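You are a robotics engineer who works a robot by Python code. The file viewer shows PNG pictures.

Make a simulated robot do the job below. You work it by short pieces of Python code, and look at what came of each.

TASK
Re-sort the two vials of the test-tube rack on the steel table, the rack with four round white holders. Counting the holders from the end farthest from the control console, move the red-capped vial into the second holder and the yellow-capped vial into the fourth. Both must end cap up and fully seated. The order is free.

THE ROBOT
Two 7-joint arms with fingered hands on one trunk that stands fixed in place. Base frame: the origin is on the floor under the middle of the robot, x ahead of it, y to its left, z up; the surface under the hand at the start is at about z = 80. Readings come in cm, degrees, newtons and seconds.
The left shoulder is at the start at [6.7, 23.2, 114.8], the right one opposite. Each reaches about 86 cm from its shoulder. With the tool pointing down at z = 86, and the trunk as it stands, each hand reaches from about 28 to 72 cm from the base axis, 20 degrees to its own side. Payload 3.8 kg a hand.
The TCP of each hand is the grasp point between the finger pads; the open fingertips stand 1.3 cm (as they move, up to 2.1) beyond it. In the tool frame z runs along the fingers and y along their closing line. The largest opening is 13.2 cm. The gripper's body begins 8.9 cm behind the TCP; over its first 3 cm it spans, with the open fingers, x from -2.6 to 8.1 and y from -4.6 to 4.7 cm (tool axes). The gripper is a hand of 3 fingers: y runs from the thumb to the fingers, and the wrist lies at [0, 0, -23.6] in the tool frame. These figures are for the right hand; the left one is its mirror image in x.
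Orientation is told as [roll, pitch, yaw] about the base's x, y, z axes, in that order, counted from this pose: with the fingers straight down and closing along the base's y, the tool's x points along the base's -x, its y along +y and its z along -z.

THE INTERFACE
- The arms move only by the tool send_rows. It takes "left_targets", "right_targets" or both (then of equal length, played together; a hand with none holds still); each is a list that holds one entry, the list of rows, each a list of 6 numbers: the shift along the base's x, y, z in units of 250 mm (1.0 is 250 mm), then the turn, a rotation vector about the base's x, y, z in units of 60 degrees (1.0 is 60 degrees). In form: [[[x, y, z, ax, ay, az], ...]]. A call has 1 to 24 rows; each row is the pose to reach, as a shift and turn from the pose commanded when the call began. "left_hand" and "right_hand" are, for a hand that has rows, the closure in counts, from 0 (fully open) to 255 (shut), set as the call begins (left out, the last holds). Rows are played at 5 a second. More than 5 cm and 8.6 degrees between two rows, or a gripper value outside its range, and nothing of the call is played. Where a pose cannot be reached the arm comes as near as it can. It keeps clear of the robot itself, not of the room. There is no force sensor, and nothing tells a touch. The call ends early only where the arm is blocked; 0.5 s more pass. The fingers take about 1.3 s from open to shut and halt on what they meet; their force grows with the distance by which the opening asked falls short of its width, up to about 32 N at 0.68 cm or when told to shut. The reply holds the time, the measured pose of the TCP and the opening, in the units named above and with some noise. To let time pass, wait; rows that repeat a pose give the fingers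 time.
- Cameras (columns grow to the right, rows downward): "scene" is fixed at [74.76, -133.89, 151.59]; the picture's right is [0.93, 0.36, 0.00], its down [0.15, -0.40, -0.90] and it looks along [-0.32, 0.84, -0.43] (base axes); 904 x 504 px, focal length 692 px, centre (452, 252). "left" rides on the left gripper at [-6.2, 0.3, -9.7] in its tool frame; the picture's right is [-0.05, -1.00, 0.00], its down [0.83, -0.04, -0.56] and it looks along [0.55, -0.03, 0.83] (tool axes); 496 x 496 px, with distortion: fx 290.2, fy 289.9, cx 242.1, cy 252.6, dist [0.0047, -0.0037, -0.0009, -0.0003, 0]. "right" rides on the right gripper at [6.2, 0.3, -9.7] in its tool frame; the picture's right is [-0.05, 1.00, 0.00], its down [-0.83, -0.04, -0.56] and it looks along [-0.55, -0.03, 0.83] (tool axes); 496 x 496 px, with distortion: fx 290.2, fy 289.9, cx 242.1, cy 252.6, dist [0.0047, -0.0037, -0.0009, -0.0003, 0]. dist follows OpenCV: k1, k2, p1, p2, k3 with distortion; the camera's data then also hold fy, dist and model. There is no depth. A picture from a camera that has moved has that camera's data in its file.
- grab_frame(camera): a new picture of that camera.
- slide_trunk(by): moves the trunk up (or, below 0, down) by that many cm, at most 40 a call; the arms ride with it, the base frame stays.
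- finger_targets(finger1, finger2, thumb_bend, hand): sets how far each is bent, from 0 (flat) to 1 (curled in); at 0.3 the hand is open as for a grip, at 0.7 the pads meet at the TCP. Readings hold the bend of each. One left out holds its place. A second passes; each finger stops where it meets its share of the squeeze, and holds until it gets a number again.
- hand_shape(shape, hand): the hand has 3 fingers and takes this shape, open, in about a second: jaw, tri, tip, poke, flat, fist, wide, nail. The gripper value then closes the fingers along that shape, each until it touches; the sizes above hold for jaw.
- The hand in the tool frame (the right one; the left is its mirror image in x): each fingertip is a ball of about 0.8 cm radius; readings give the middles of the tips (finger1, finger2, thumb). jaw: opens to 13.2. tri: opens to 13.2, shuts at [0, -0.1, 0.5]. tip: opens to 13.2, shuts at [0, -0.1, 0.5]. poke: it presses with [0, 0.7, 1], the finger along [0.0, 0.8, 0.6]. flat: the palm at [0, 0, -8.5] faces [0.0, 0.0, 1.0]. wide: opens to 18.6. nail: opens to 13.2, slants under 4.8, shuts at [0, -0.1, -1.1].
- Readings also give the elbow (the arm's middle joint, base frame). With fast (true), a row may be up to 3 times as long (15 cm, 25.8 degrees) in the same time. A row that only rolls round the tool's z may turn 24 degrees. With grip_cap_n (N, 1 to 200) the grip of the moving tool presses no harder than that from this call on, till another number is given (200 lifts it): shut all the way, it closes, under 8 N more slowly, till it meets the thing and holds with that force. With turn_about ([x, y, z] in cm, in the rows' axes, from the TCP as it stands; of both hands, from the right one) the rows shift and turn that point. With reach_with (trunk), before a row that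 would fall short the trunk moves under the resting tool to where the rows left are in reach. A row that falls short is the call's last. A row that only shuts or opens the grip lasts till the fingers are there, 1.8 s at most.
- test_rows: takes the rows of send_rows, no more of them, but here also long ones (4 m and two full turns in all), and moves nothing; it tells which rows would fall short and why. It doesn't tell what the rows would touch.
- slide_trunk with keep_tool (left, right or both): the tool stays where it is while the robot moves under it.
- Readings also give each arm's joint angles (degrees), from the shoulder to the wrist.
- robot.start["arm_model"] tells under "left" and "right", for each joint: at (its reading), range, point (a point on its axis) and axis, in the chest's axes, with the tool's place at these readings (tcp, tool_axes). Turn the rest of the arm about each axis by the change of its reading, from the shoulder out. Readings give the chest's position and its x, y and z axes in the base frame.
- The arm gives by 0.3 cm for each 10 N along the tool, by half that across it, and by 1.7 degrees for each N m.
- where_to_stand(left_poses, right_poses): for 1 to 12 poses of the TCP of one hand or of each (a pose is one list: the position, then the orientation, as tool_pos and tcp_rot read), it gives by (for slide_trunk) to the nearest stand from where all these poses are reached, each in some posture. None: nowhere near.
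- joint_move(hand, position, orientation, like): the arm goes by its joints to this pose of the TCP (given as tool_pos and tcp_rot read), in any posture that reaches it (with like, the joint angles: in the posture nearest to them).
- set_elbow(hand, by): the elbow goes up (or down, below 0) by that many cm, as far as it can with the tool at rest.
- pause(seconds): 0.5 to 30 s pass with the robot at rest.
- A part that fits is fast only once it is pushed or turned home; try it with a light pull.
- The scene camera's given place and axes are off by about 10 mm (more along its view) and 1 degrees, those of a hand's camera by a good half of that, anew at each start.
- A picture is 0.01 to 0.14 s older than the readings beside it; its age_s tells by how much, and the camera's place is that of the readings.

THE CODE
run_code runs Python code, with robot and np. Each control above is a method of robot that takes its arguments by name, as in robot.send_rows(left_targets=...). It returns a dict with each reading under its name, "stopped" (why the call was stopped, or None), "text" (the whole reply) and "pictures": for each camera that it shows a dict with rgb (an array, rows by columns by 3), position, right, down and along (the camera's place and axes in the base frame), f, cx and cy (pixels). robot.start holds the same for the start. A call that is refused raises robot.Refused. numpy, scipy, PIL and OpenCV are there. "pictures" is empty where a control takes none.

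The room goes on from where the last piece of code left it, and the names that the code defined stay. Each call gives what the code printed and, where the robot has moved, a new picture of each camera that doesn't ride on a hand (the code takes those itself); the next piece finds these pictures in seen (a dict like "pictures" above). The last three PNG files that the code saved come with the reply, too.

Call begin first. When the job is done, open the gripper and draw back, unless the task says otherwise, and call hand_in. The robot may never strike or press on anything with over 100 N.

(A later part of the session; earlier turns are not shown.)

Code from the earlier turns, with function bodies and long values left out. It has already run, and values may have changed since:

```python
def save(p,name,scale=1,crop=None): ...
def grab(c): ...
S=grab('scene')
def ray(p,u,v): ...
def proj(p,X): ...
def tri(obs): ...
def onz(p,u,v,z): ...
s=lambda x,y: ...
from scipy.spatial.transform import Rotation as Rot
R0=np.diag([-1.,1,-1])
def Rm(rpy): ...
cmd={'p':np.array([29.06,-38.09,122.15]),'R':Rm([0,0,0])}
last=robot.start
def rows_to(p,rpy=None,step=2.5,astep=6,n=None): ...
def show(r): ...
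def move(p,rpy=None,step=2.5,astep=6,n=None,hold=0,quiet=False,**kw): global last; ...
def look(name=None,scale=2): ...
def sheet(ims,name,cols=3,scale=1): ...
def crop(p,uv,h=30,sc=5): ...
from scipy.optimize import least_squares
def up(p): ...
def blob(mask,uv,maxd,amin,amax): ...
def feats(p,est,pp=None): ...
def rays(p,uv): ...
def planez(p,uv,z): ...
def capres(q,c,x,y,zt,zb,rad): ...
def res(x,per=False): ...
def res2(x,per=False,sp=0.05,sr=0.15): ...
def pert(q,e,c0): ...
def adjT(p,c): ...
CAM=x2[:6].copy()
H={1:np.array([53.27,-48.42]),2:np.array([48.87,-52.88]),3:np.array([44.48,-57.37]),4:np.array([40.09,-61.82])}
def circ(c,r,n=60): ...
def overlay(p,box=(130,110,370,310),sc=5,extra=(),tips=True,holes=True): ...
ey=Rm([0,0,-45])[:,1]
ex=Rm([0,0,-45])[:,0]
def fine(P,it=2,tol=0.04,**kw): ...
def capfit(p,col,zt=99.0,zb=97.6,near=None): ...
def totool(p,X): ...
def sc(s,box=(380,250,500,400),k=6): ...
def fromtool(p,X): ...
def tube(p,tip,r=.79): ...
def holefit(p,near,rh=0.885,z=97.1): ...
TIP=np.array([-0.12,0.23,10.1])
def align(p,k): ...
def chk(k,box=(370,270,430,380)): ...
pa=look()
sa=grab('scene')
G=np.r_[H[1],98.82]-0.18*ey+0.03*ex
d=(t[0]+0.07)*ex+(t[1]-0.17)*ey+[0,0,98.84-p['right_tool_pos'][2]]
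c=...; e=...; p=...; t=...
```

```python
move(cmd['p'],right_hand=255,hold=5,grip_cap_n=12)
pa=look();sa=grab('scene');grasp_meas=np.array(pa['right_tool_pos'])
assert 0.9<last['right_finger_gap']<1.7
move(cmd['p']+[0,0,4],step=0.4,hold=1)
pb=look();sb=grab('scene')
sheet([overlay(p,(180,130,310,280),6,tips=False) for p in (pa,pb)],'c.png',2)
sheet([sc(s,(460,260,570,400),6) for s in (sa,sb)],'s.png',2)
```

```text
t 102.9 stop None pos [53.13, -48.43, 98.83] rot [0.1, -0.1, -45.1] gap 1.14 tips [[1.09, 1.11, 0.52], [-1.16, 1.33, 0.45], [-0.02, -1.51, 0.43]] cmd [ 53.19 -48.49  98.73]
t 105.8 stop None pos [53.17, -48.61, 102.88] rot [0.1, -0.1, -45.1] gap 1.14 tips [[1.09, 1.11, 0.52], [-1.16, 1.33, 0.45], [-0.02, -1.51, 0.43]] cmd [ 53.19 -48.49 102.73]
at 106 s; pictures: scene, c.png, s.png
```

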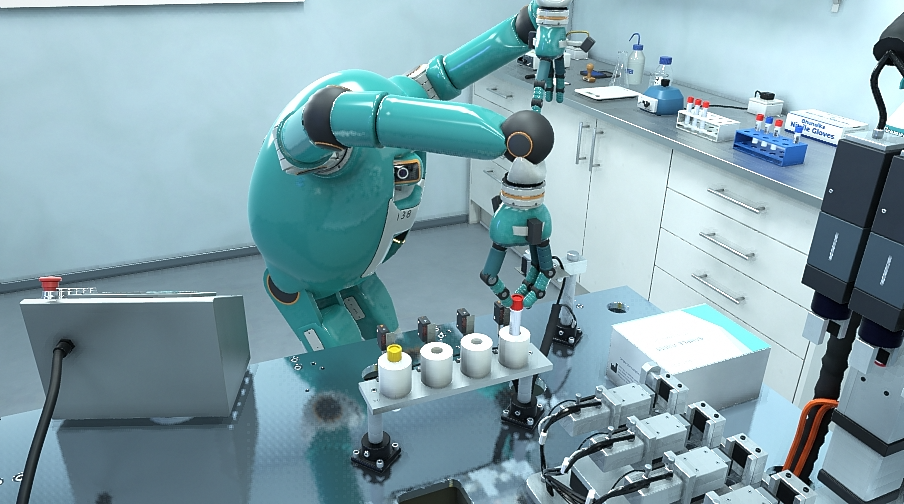

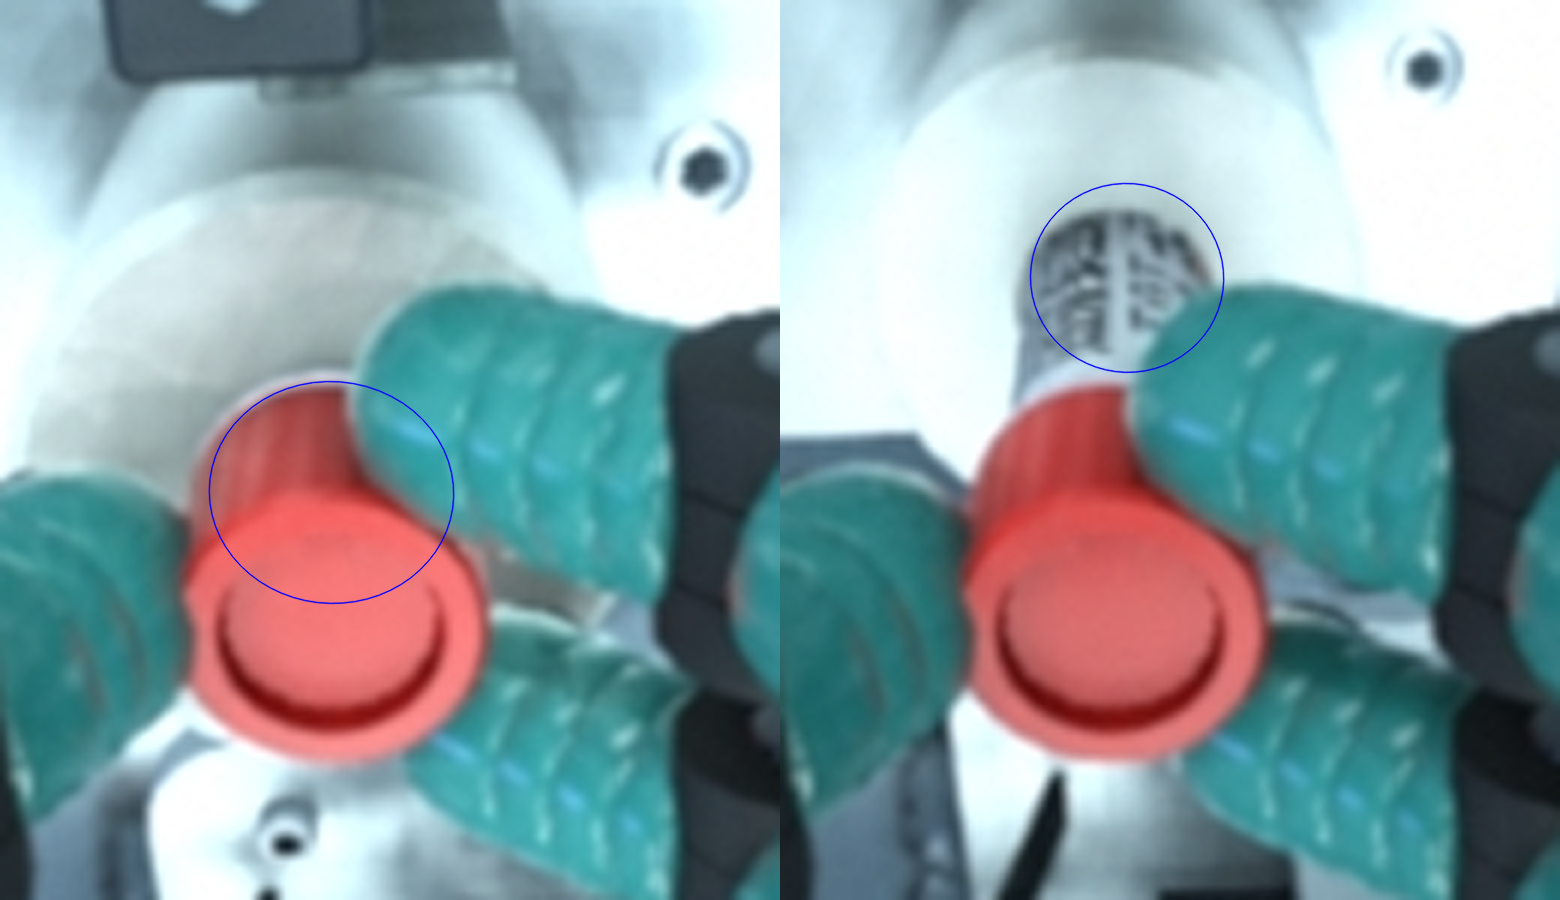

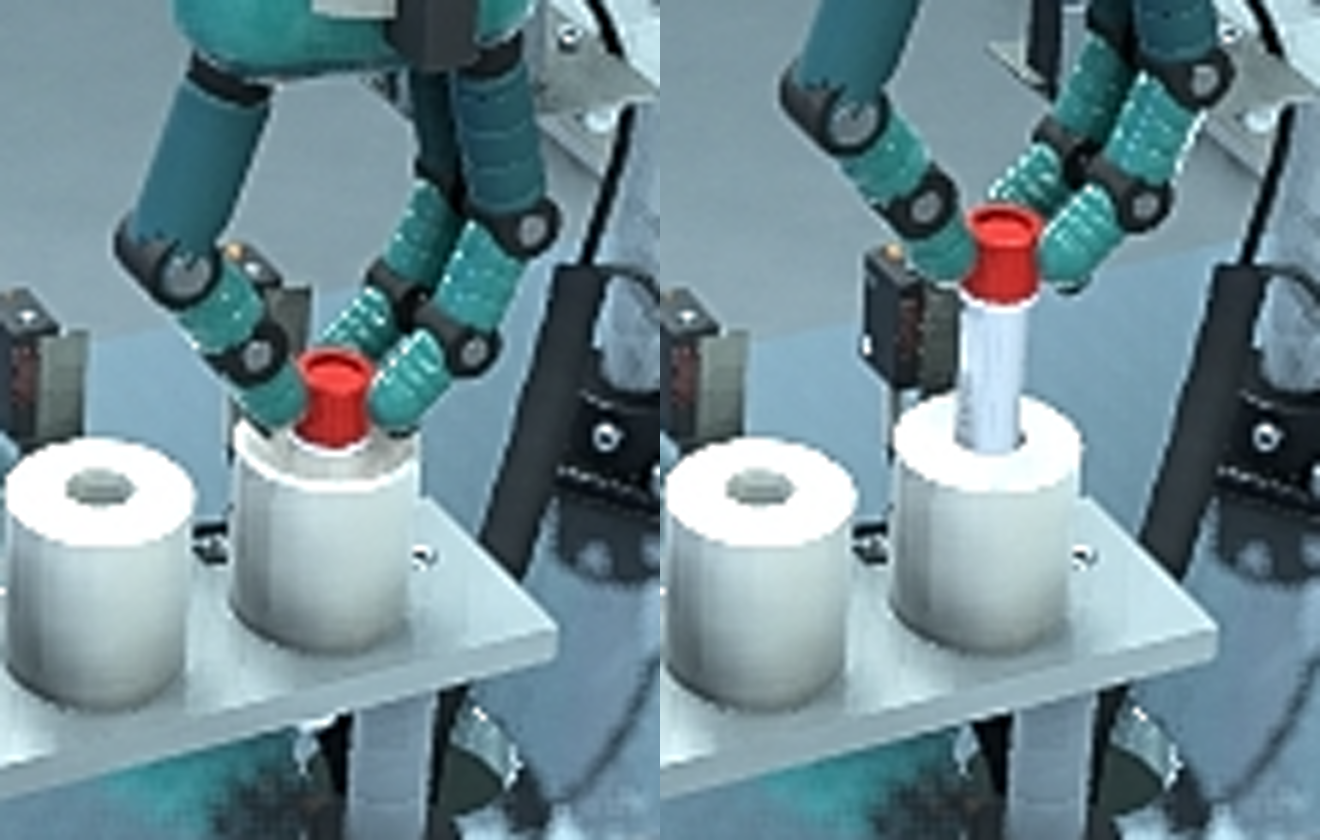

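```python
move(cmd['p']+[0,0,4],step=0.4,hold=1)
p1=look();s1=grab('scene')
move(cmd['p']+[0,0,3],step=0.4,hold=1)
p2=look();s2=grab('scene')
for p in (p1,p2): align(p,1)
sheet([overlay(p,(210,120,270,190),12,tips=False,extra=[tube(p,TIP,.73)]) for p in (p1,p2)],'c.png',2)
sheet([sc(s,(460,235,560,360),7) for s in (s1,s2)],'s.png',2)
```

```text
t 108.8 stop None pos [53.16, -48.46, 106.62] rot [0.1, -0.1, -45.1] gap 1.19 tips [[1.09, 1.11, 0.52], [-1.16, 1.33, 0.45], [-0.02, -1.51, 0.43]] cmd [ 53.19 -48.49 106.73]
t 111.1 stop None pos [53.09, -48.48, 109.7] rot [0.1, -0.1, -45.1] gap 1.19 tips [[1.09, 1.11, 0.52], [-1.16, 1.33, 0.45], [-0.02, -1.51, 0.43]] cmd [ 53.19 -48.49 109.73]
hole [ 53.31 -48.49] 17 0.003 tip [ 53.43 -48.38  96.53] err tool x,y 0.01 -0.17
hole [ 53.32 -48.53] 28 0.007 tip [ 53.36 -48.38  99.58] err tool x,y -0.07 -0.13
at 112 s; pictures: scene, c.png, s.png
```

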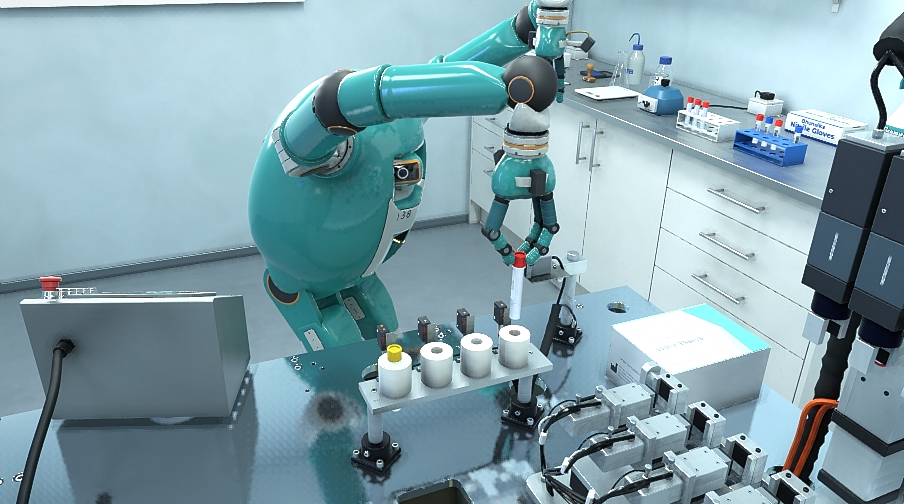

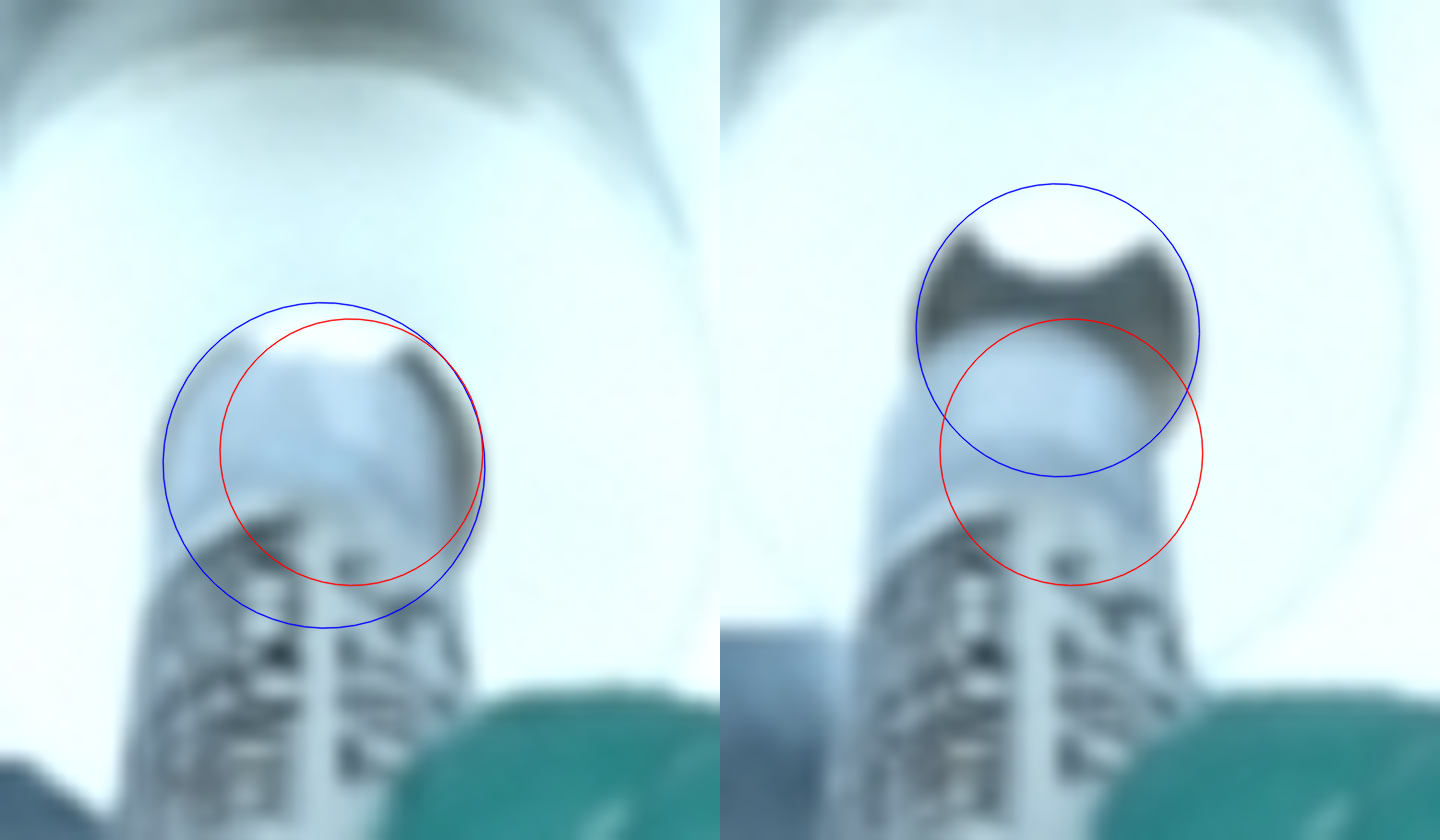

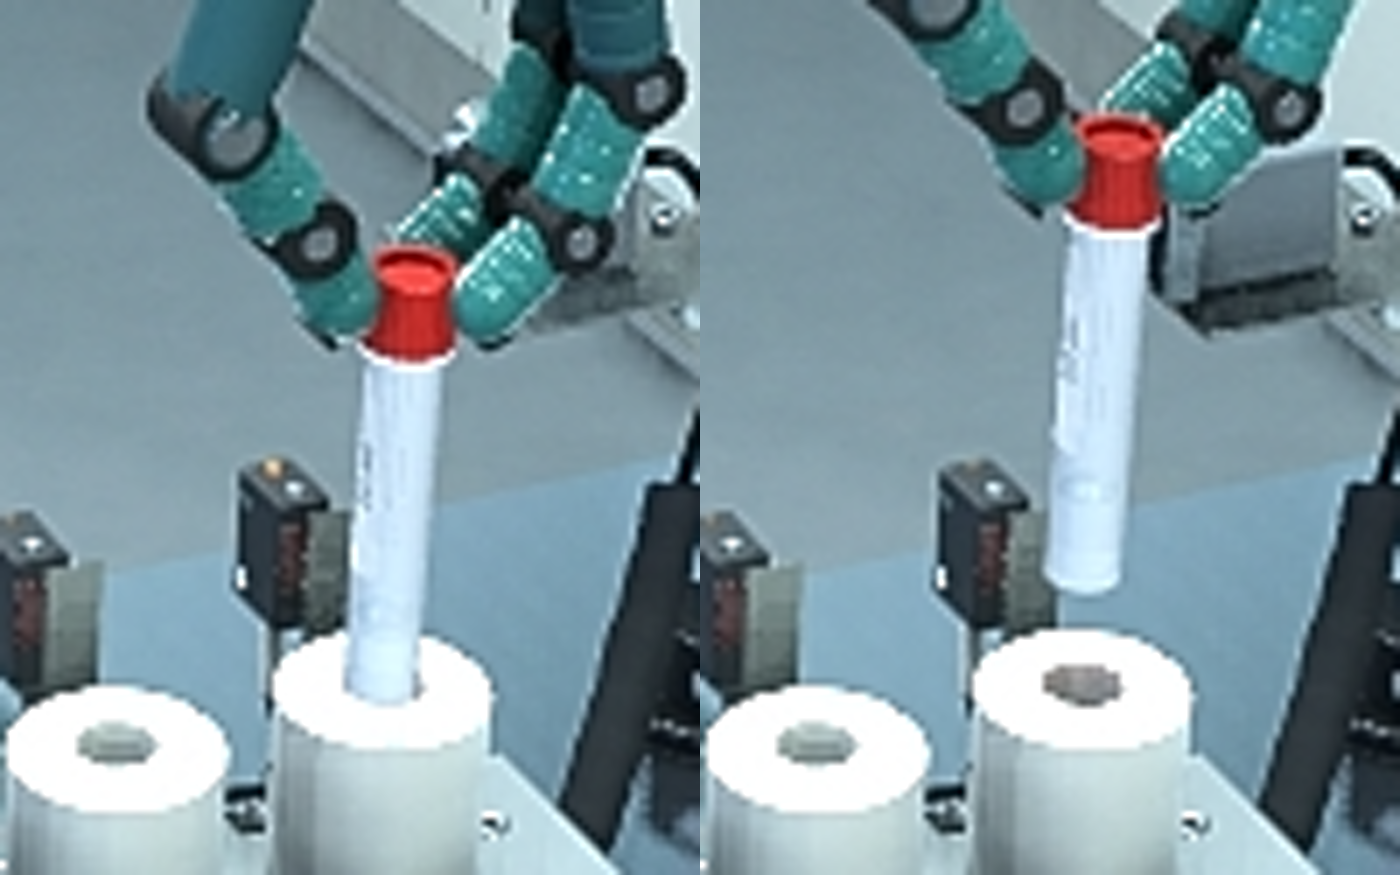

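```python
TIP=np.array([-0.12,-0.06,10.1])
Rn=Rot.from_rotvec(-1.0*ex,degrees=True).as_matrix()@Rm([0,0,-45])
rpyN=Rot.from_matrix(Rn@R0.T).as_euler('xyz',degrees=True);print(rpyN,Rn@TIP,Rn@[-0.1,0.13,0])
P=np.r_[H[2]-(Rn@TIP)[:2],109.73]
move(P,rpyN,step=0.6,hold=2)
p,err=chk(2,(445,255,510,360))
```

```text
[  1.  -0. -45.] [  0.17  -0.   -10.1 ] [0.16 0.02 0.  ]
t 114.3 stop None pos [48.74, -52.77, 109.79] rot [0.9, 0.1, -45.0] gap 1.19 tips [[1.09, 1.11, 0.52], [-1.16, 1.33, 0.45], [-0.02, -1.51, 0.43]] cmd [ 48.7  -52.88 109.73]
hole [ 48.96 -52.88] 24 0.007 tip [ 48.87 -52.76  99.7 ] err tool x,y -0.14 -0.02
at 115 s; pictures: scene, c.png
```

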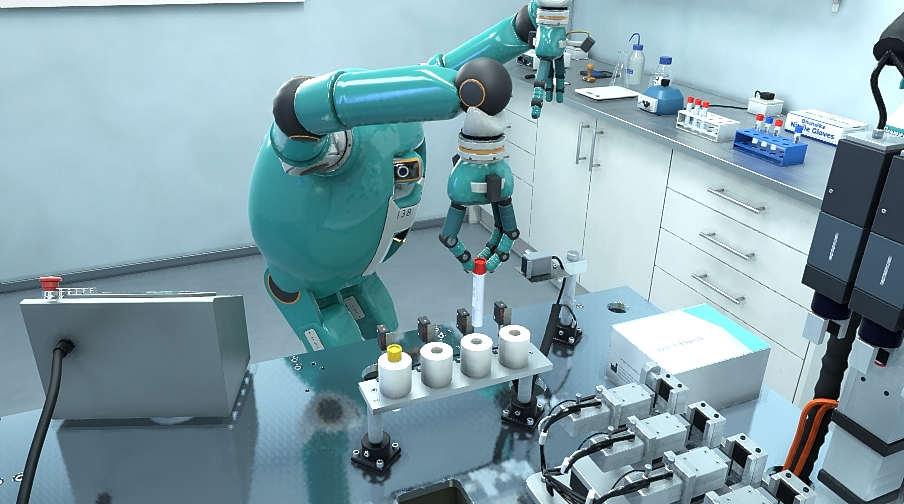

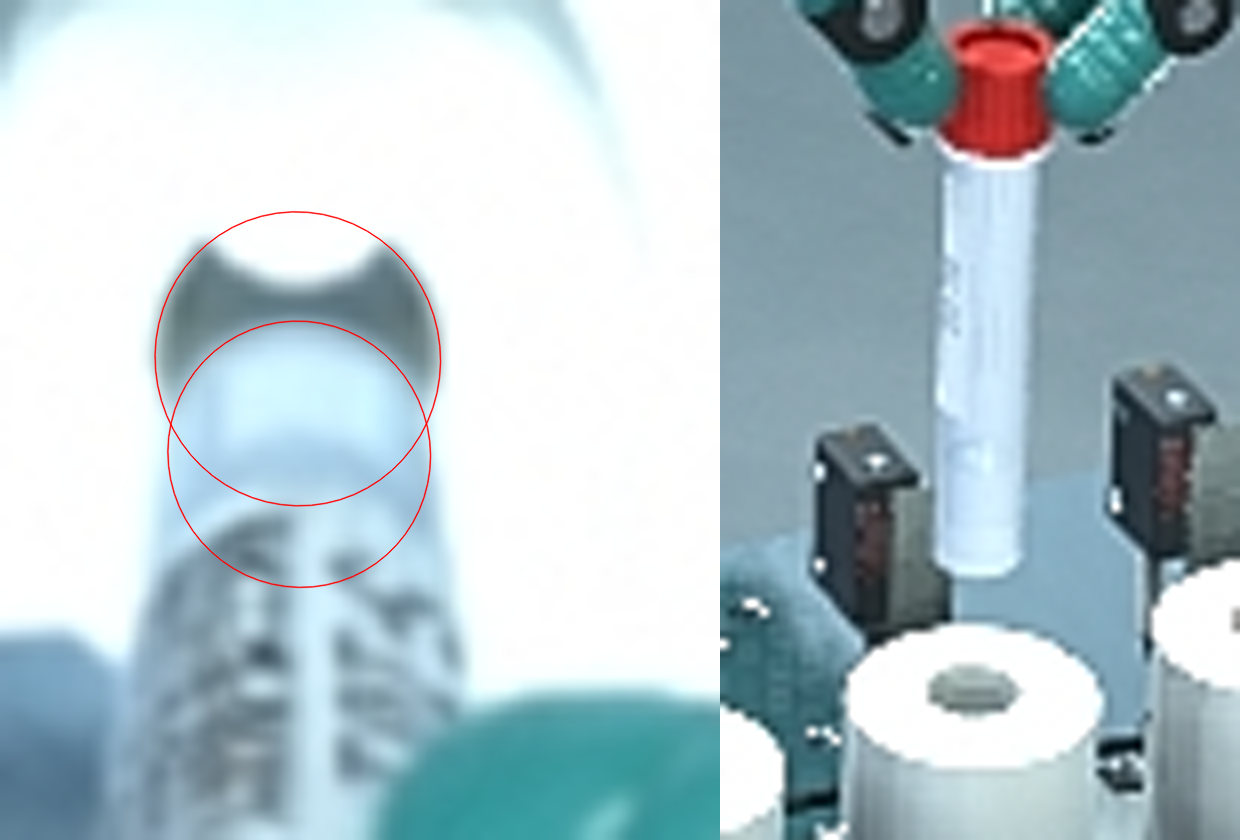

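```python
move(cmd['p']+err*.8+[0,0,-1.4],step=0.4,hold=2)
p=look();c,err=align(p,2)
move(cmd['p']+err*.8+[0,0,-0.85],step=0.3,hold=2)
p,err=chk(2,(445,265,510,370))
```

```text
t 116.1 stop None pos [48.8, -52.96, 108.29] rot [0.9, 0.1, -45.0] gap 1.19 tips [[1.09, 1.11, 0.52], [-1.16, 1.33, 0.45], [-0.02, -1.51, 0.43]] cmd [ 48.77 -52.97 108.33]
hole [ 48.93 -53.03] 22 0.004 tip [ 48.94 -52.96  98.2 ] err tool x,y -0.04 -0.06
t 117.7 stop None pos [48.72, -52.98, 107.55] rot [0.9, 0.1, -45.0] gap 1.19 tips [[1.09, 1.11, 0.52], [-1.16, 1.33, 0.45], [-0.02, -1.51, 0.43]] cmd [ 48.76 -53.03 107.48]
hole [ 48.87 -52.93] 26 0.015 tip [ 48.86 -52.98  97.45] err tool x,y 0.04 0.04
at 118 s; pictures: scene, c.png
```

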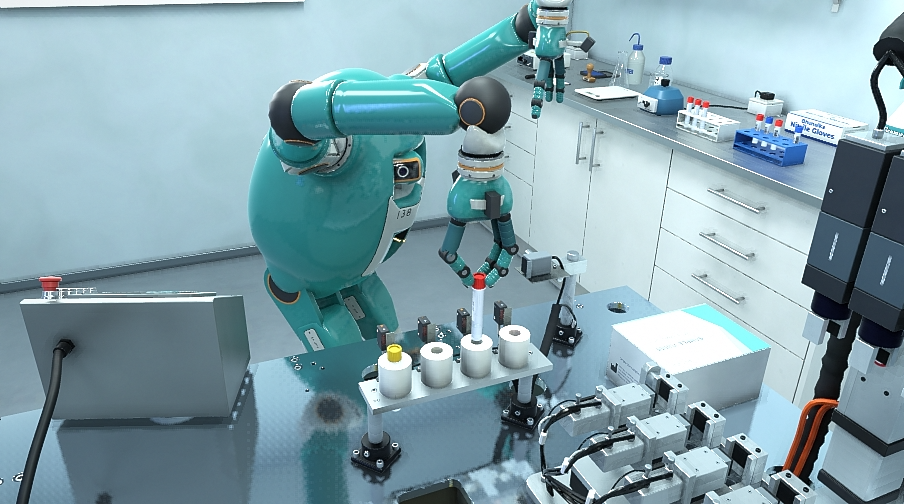

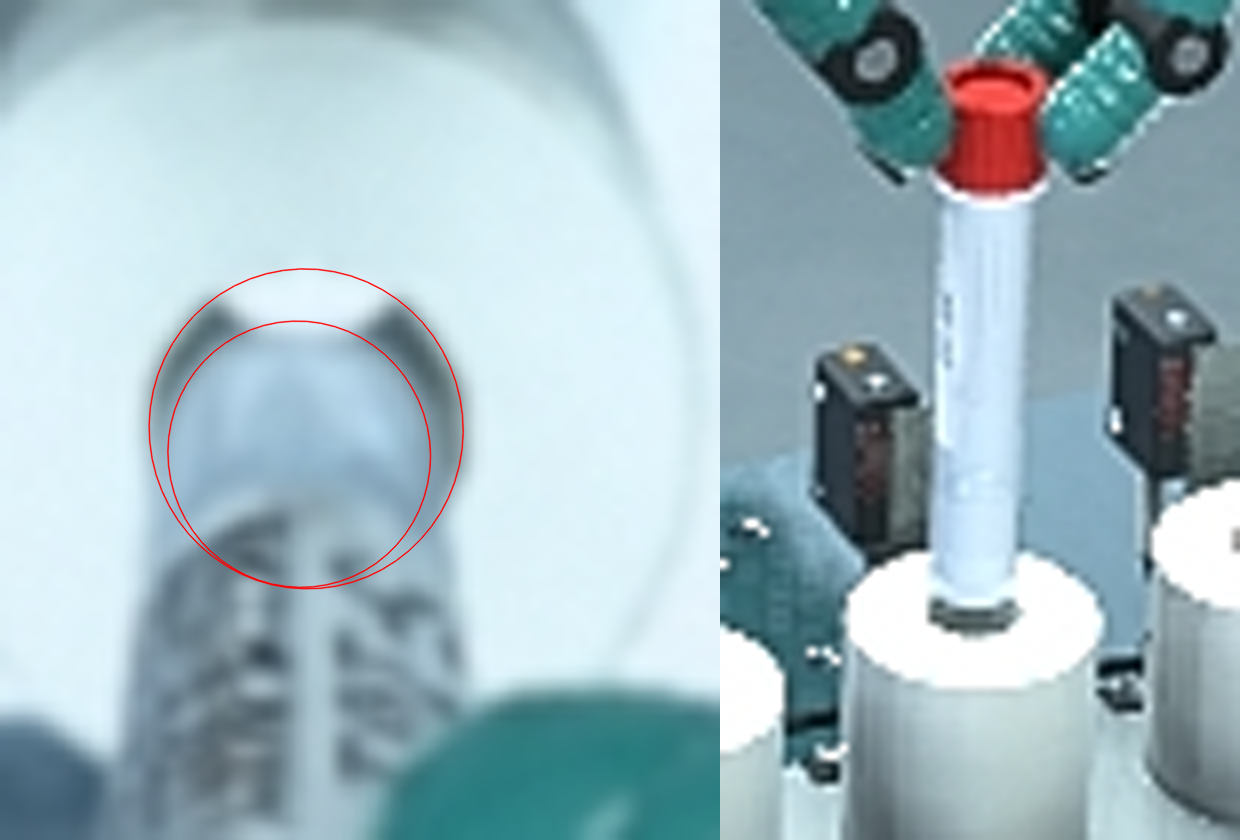

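```python
move(cmd['p']+err*.7+[0,0,-0.9],step=0.2,hold=1)
p,err=chk(2,(445,265,510,370))
```

```text
t 119.5 stop None pos [48.8, -52.98, 106.52] rot [0.9, 0.1, -45.0] gap 1.19 tips [[1.09, 1.11, 0.52], [-1.16, 1.33, 0.45], [-0.02, -1.51, 0.43]] cmd [ 48.76 -52.99 106.58]
hole [ 48.94 -52.89] 15 0.005 tip [ 48.95 -52.97  96.44] err tool x,y 0.07 0.05
at 120 s; pictures: scene, c.png
```

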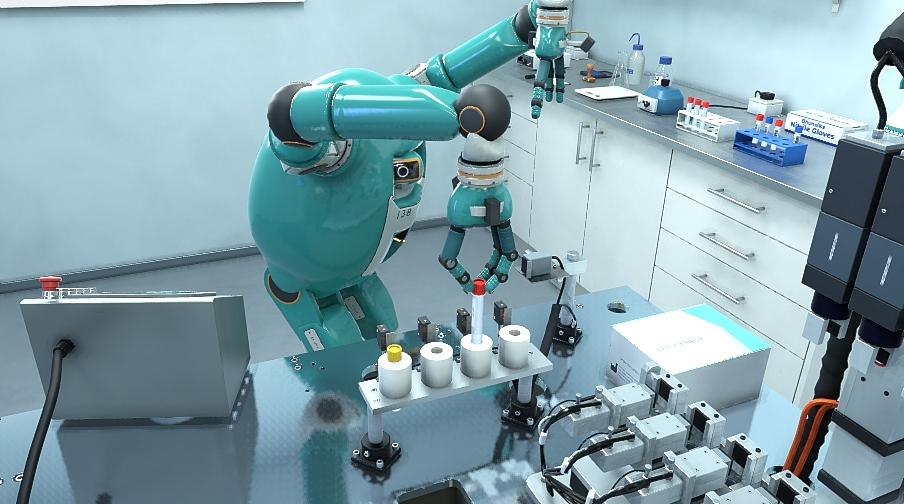

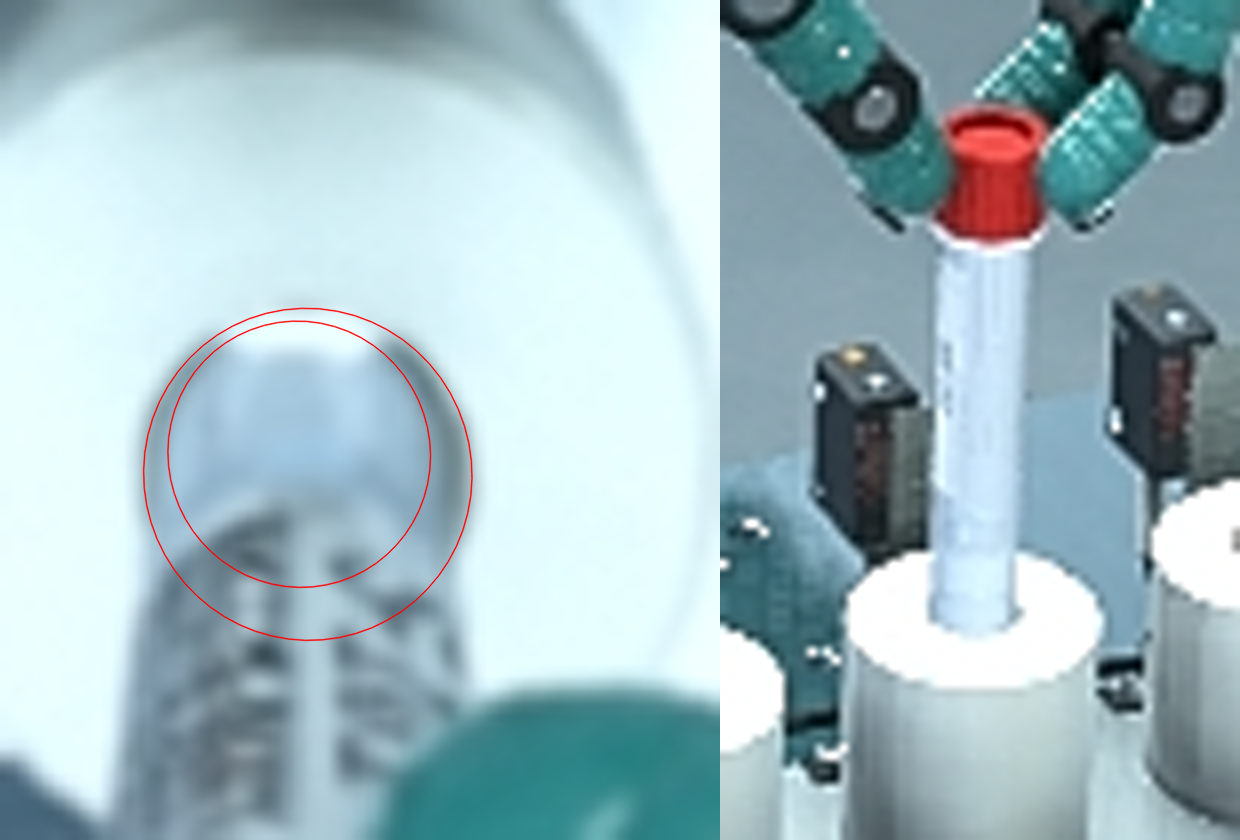

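```python
move(cmd['p']+[0,0,-3.3]+0.04*ey+0.05*ex,step=0.35,hold=1)
pa=look();sa=grab('scene')
move(cmd['p']+[0,0,-3.4],step=0.35,hold=1)
pb=look();sb=grab('scene')
sheet([overlay(p,(180,110,310,280),6,tips=False) for p in (pa,pb)],'c.png',2)
sheet([sc(s,(425,275,535,415),6) for s in (sa,sb)],'s.png',2)
```

```text
t 122.6 stop None pos [48.68, -52.97, 103.25] rot [0.9, 0.1, -45.0] gap 1.25 tips [[1.09, 1.11, 0.52], [-1.16, 1.33, 0.45], [0.04, -1.39, 0.29]] cmd [ 48.76 -52.93 103.28]
t 125.4 stop None pos [48.79, -52.85, 99.91] rot [0.9, 0.1, -45.0] gap 1.29 tips [[1.09, 1.11, 0.52], [-1.16, 1.33, 0.45], [0.04, -1.39, 0.29]] cmd [ 48.76 -52.93  99.88]
at 126 s; pictures: scene, c.png, s.png
```

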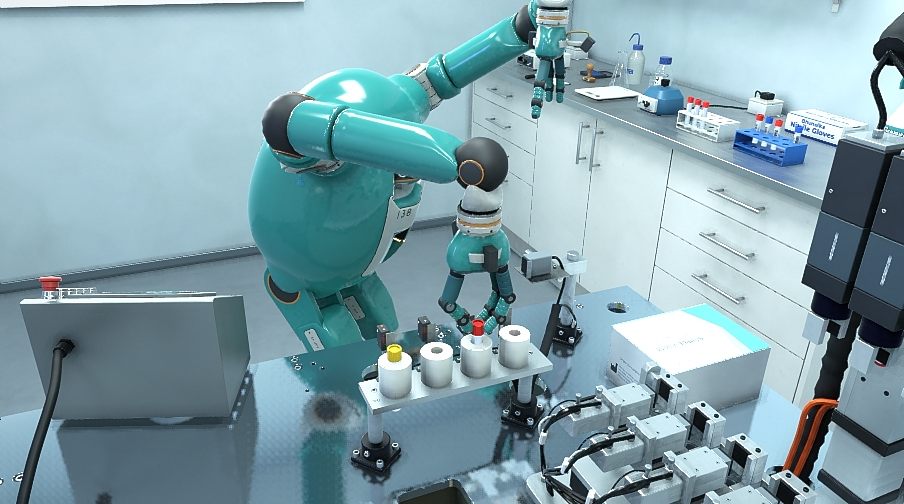

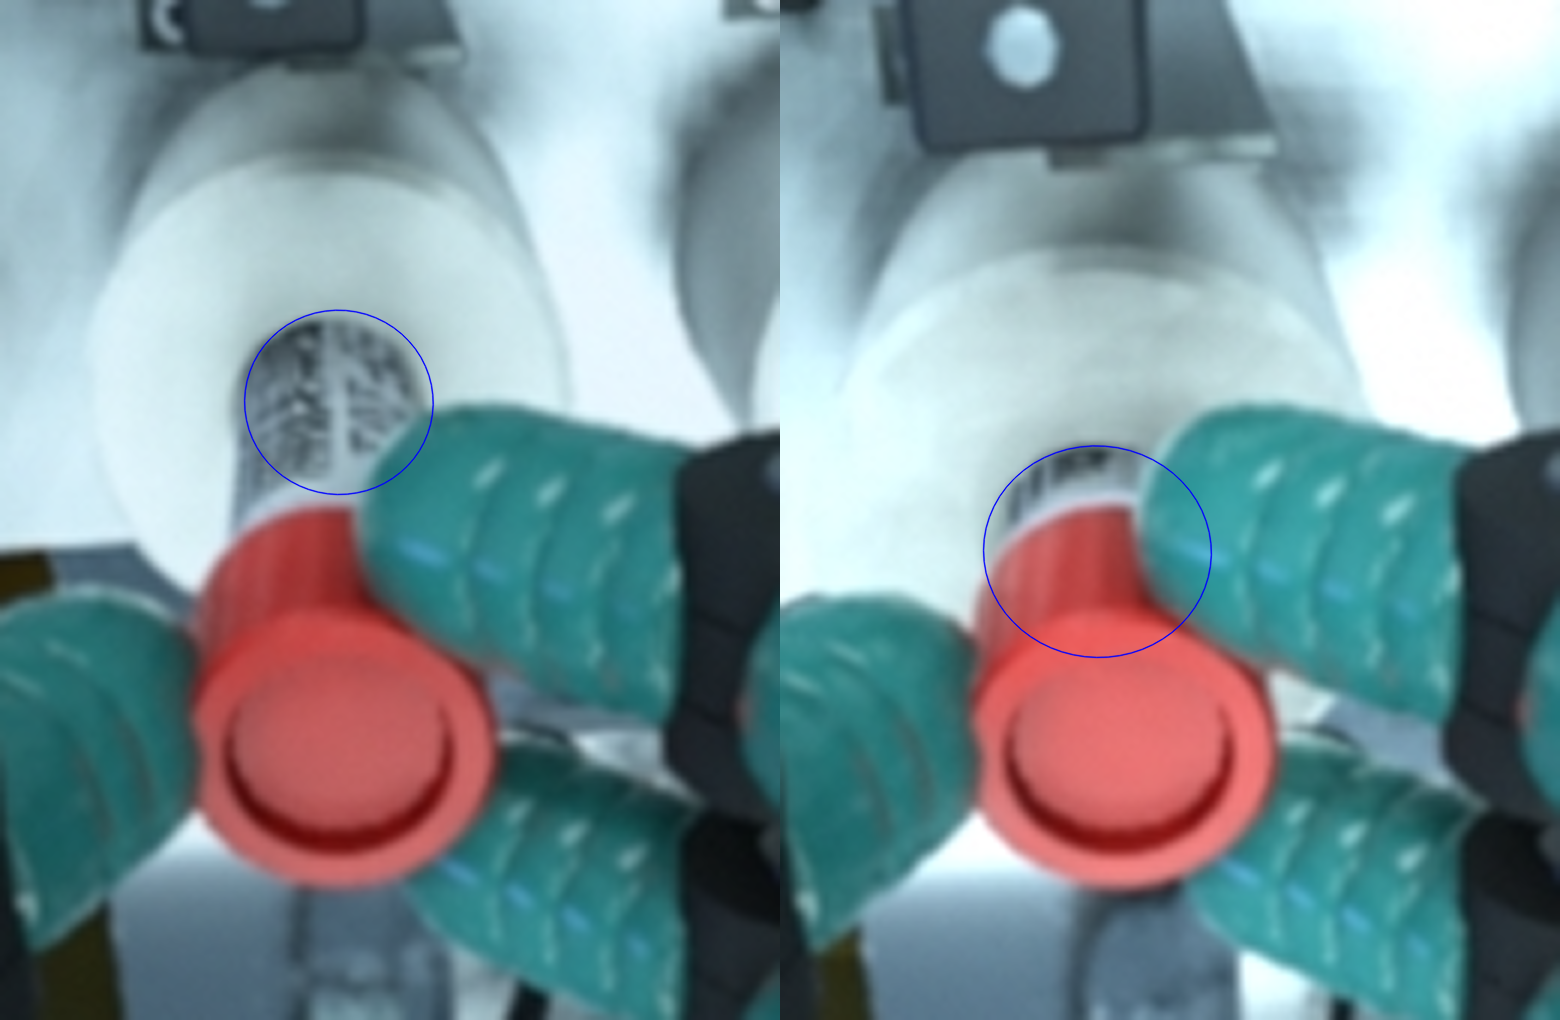

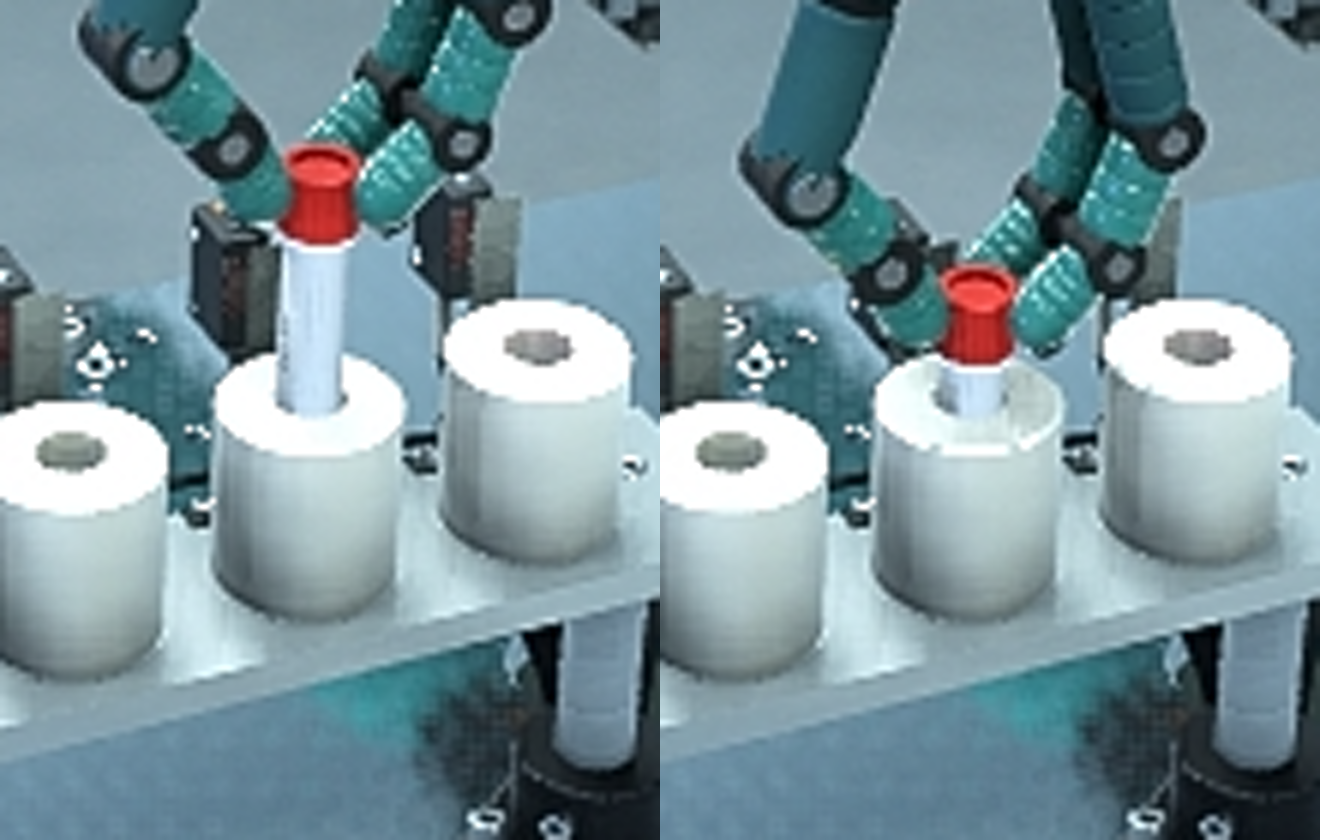

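```python
move(np.r_[cmd['p'][:2],98.76]-0.08*ey,step=0.2,hold=2)
pa=look();sa=grab('scene')
sheet([overlay(pa,(180,130,310,280),6,tips=False),sc(sa,(415,270,545,420),6)],'c.png',2)
```

```text
t 127.6 stop None pos [48.63, -53.05, 98.69] rot [0.9, 0.1, -45.0] gap 1.29 tips [[1.09, 1.11, 0.52], [-1.16, 1.33, 0.45], [0.04, -1.39, 0.29]] cmd [ 48.7  -52.98  98.76]
at 128 s; pictures: scene, c.png
```

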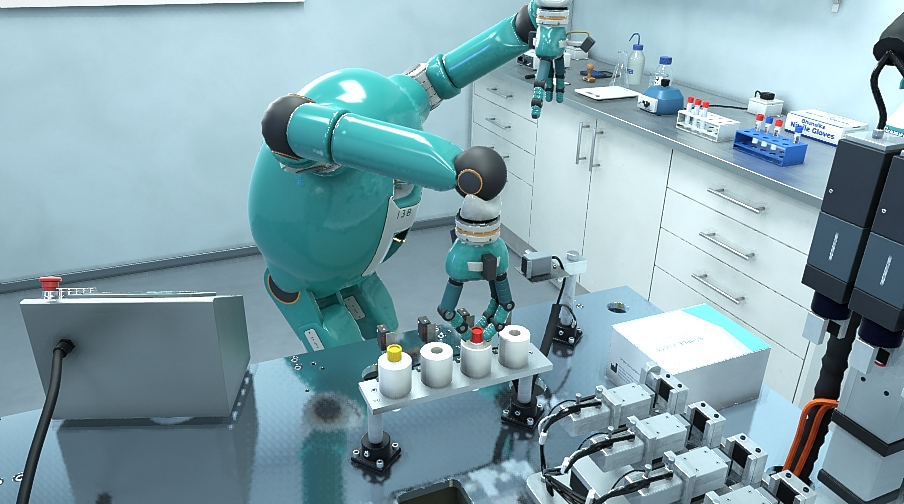

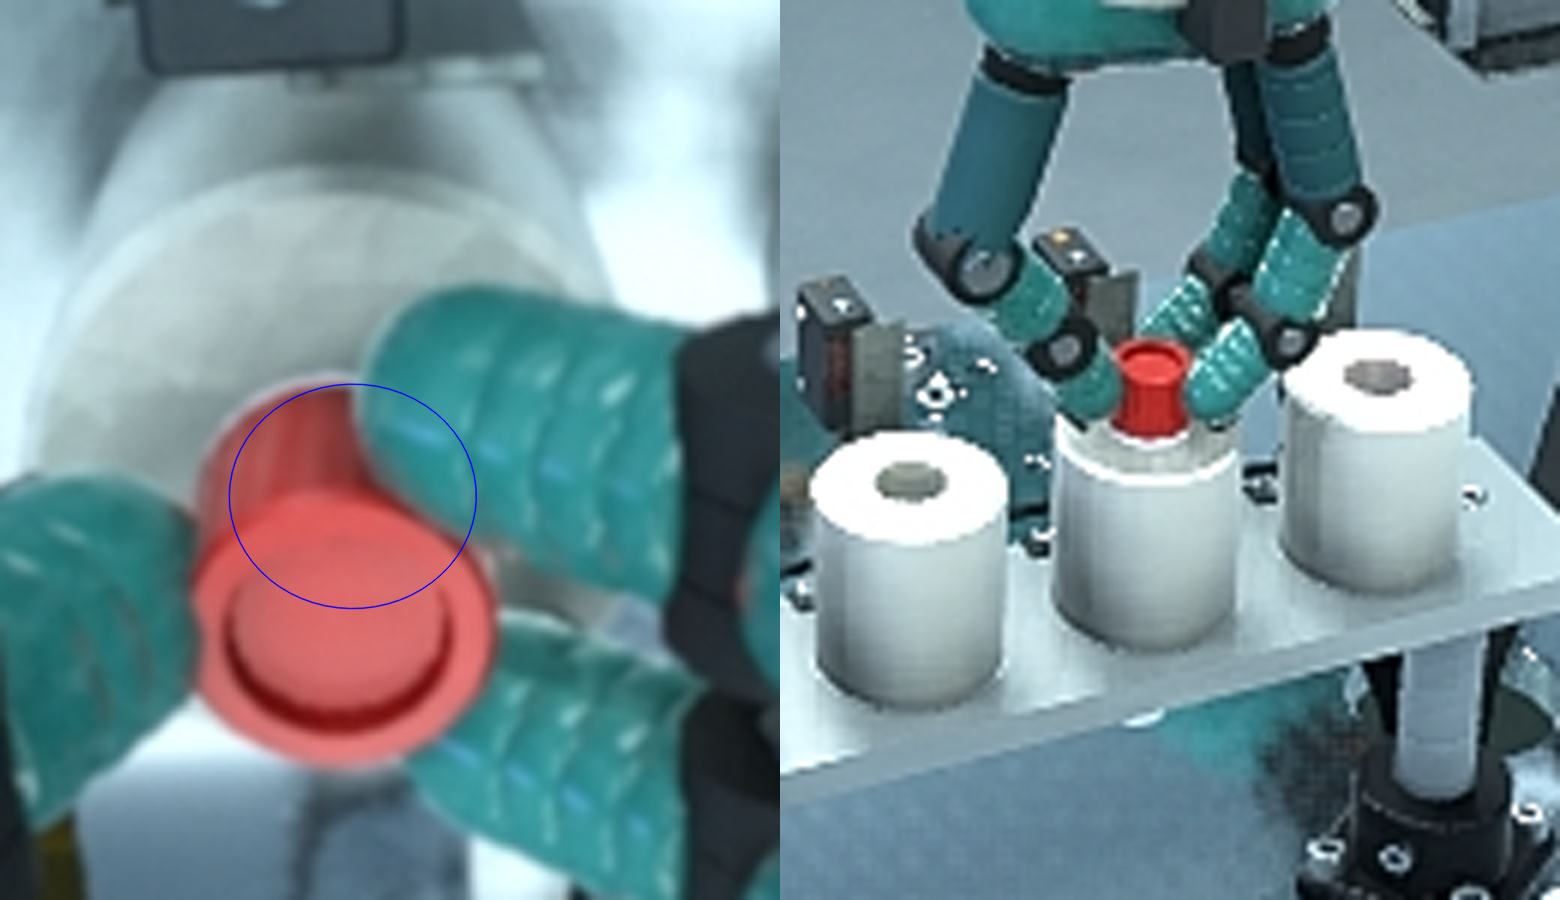

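```python
move(cmd['p'],right_hand=205,hold=3)
move(cmd['p'],right_hand=178,hold=2)
move(cmd['p']+[0,0,6],step=0.8,hold=1)
move([45.7,-56,109],[0,0,-45],right_hand=0,step=1.5,hold=2)
fv=[look()]
for P in ([42,-59.7,106],[47,-54.7,106],[41.5,-54,108]):
    move(P,hold=1,quiet=True);fv.append(look())
est={'red':np.r_[H[2],99],'yel':np.r_[H[4],99],'h1':np.r_[H[1],97.1],'h3':np.r_[H[3],97.1]}
FF=[feats(p,est,adjT(p,CAM)) for p in fv]
for n in est:
    obs=[(adjT(p,CAM),f[n][1]) for p,f in zip(fv,FF) if n in f]
    if n[0]=='h': s_=least_squares(lambda v:np.concatenate([np.linalg.norm(planez(q,c,v[2])[:,:2]-v[:2],axis=1)-.875 for q,c in obs]),est[n],loss='soft_l1',f_scale=.03)
    else: s_=least_squares(lambda v:np.concatenate([capres(q,c,v[0],v[1],v[2],v[2]-1.4,.955) for q,c in obs]),est[n],loss='soft_l1',f_scale=.03)
    print(n,len(obs),s_.x)
move([40,-50,116],hold=1)
move([32,-41,121],[0,0,-20],hold=1)
Sf=grab('scene');save(fv[0],'r.png',2)
save(np.vstack([sc(S,(350,295,560,420),6),sc(Sf,(350,295,560,420),6)]),'s.png')
```

```text
t 129.9 stop None pos [48.63, -53.04, 98.7] rot [0.9, 0.1, -45.0] gap 2.75 tips [[1.21, 2.12, 0.54], [-1.16, 2.07, 0.46], [-0.06, -2.23, 0.47]] cmd [ 48.7  -52.98  98.76]
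t 130.9 stop None pos [48.63, -53.05, 98.7] rot [0.9, 0.1, -45.0] gap 4.09 tips [[1.13, 2.8, 0.49], [-1.16, 2.76, 0.49], [0.01, -2.88, 0.33]] cmd [ 48.7  -52.98  98.76]
t 133.0 stop None pos [48.75, -52.93, 104.96] rot [0.9, 0.1, -45.0] gap 4.09 tips [[1.13, 2.8, 0.49], [-1.16, 2.76, 0.49], [0.01, -2.88, 0.33]] cmd [ 48.7  -52.98 104.76]
t 134.5 stop None pos [45.6, -55.98, 109.02] rot [0.0, -0.1, -45.0] gap 13.19 tips [[1.25, 7.42, 0.48], [-1.22, 7.42, 0.5], [-0.03, -7.53, 0.36]] cmd [ 45.7 -56.  109. ]
red 4 [ 48.86 -52.97  98.92]
yel 4 [ 40.02 -61.97  98.71]
h1 3 [ 53.13 -48.49  97.35]
h3 4 [ 44.49 -57.4   97.03]
t 141.2 stop None pos [39.96, -50.01, 116.1] rot [-0.1, -0.1, -44.9] gap 13.19 tips [[1.25, 7.42, 0.48], [-1.22, 7.42, 0.5], [-0.03, -7.53, 0.36]] cmd [ 40. -50. 116.]
t 142.9 stop None pos [32.09, -40.95, 121.13] rot [0.1, -0.3, -19.9] gap 13.19 tips [[1.25, 7.42, 0.48], [-1.22, 7.42, 0.5], [-0.03, -7.53, 0.36]] cmd [ 32. -41. 121.]
at 143 s; pictures: scene, r.png, s.png
```

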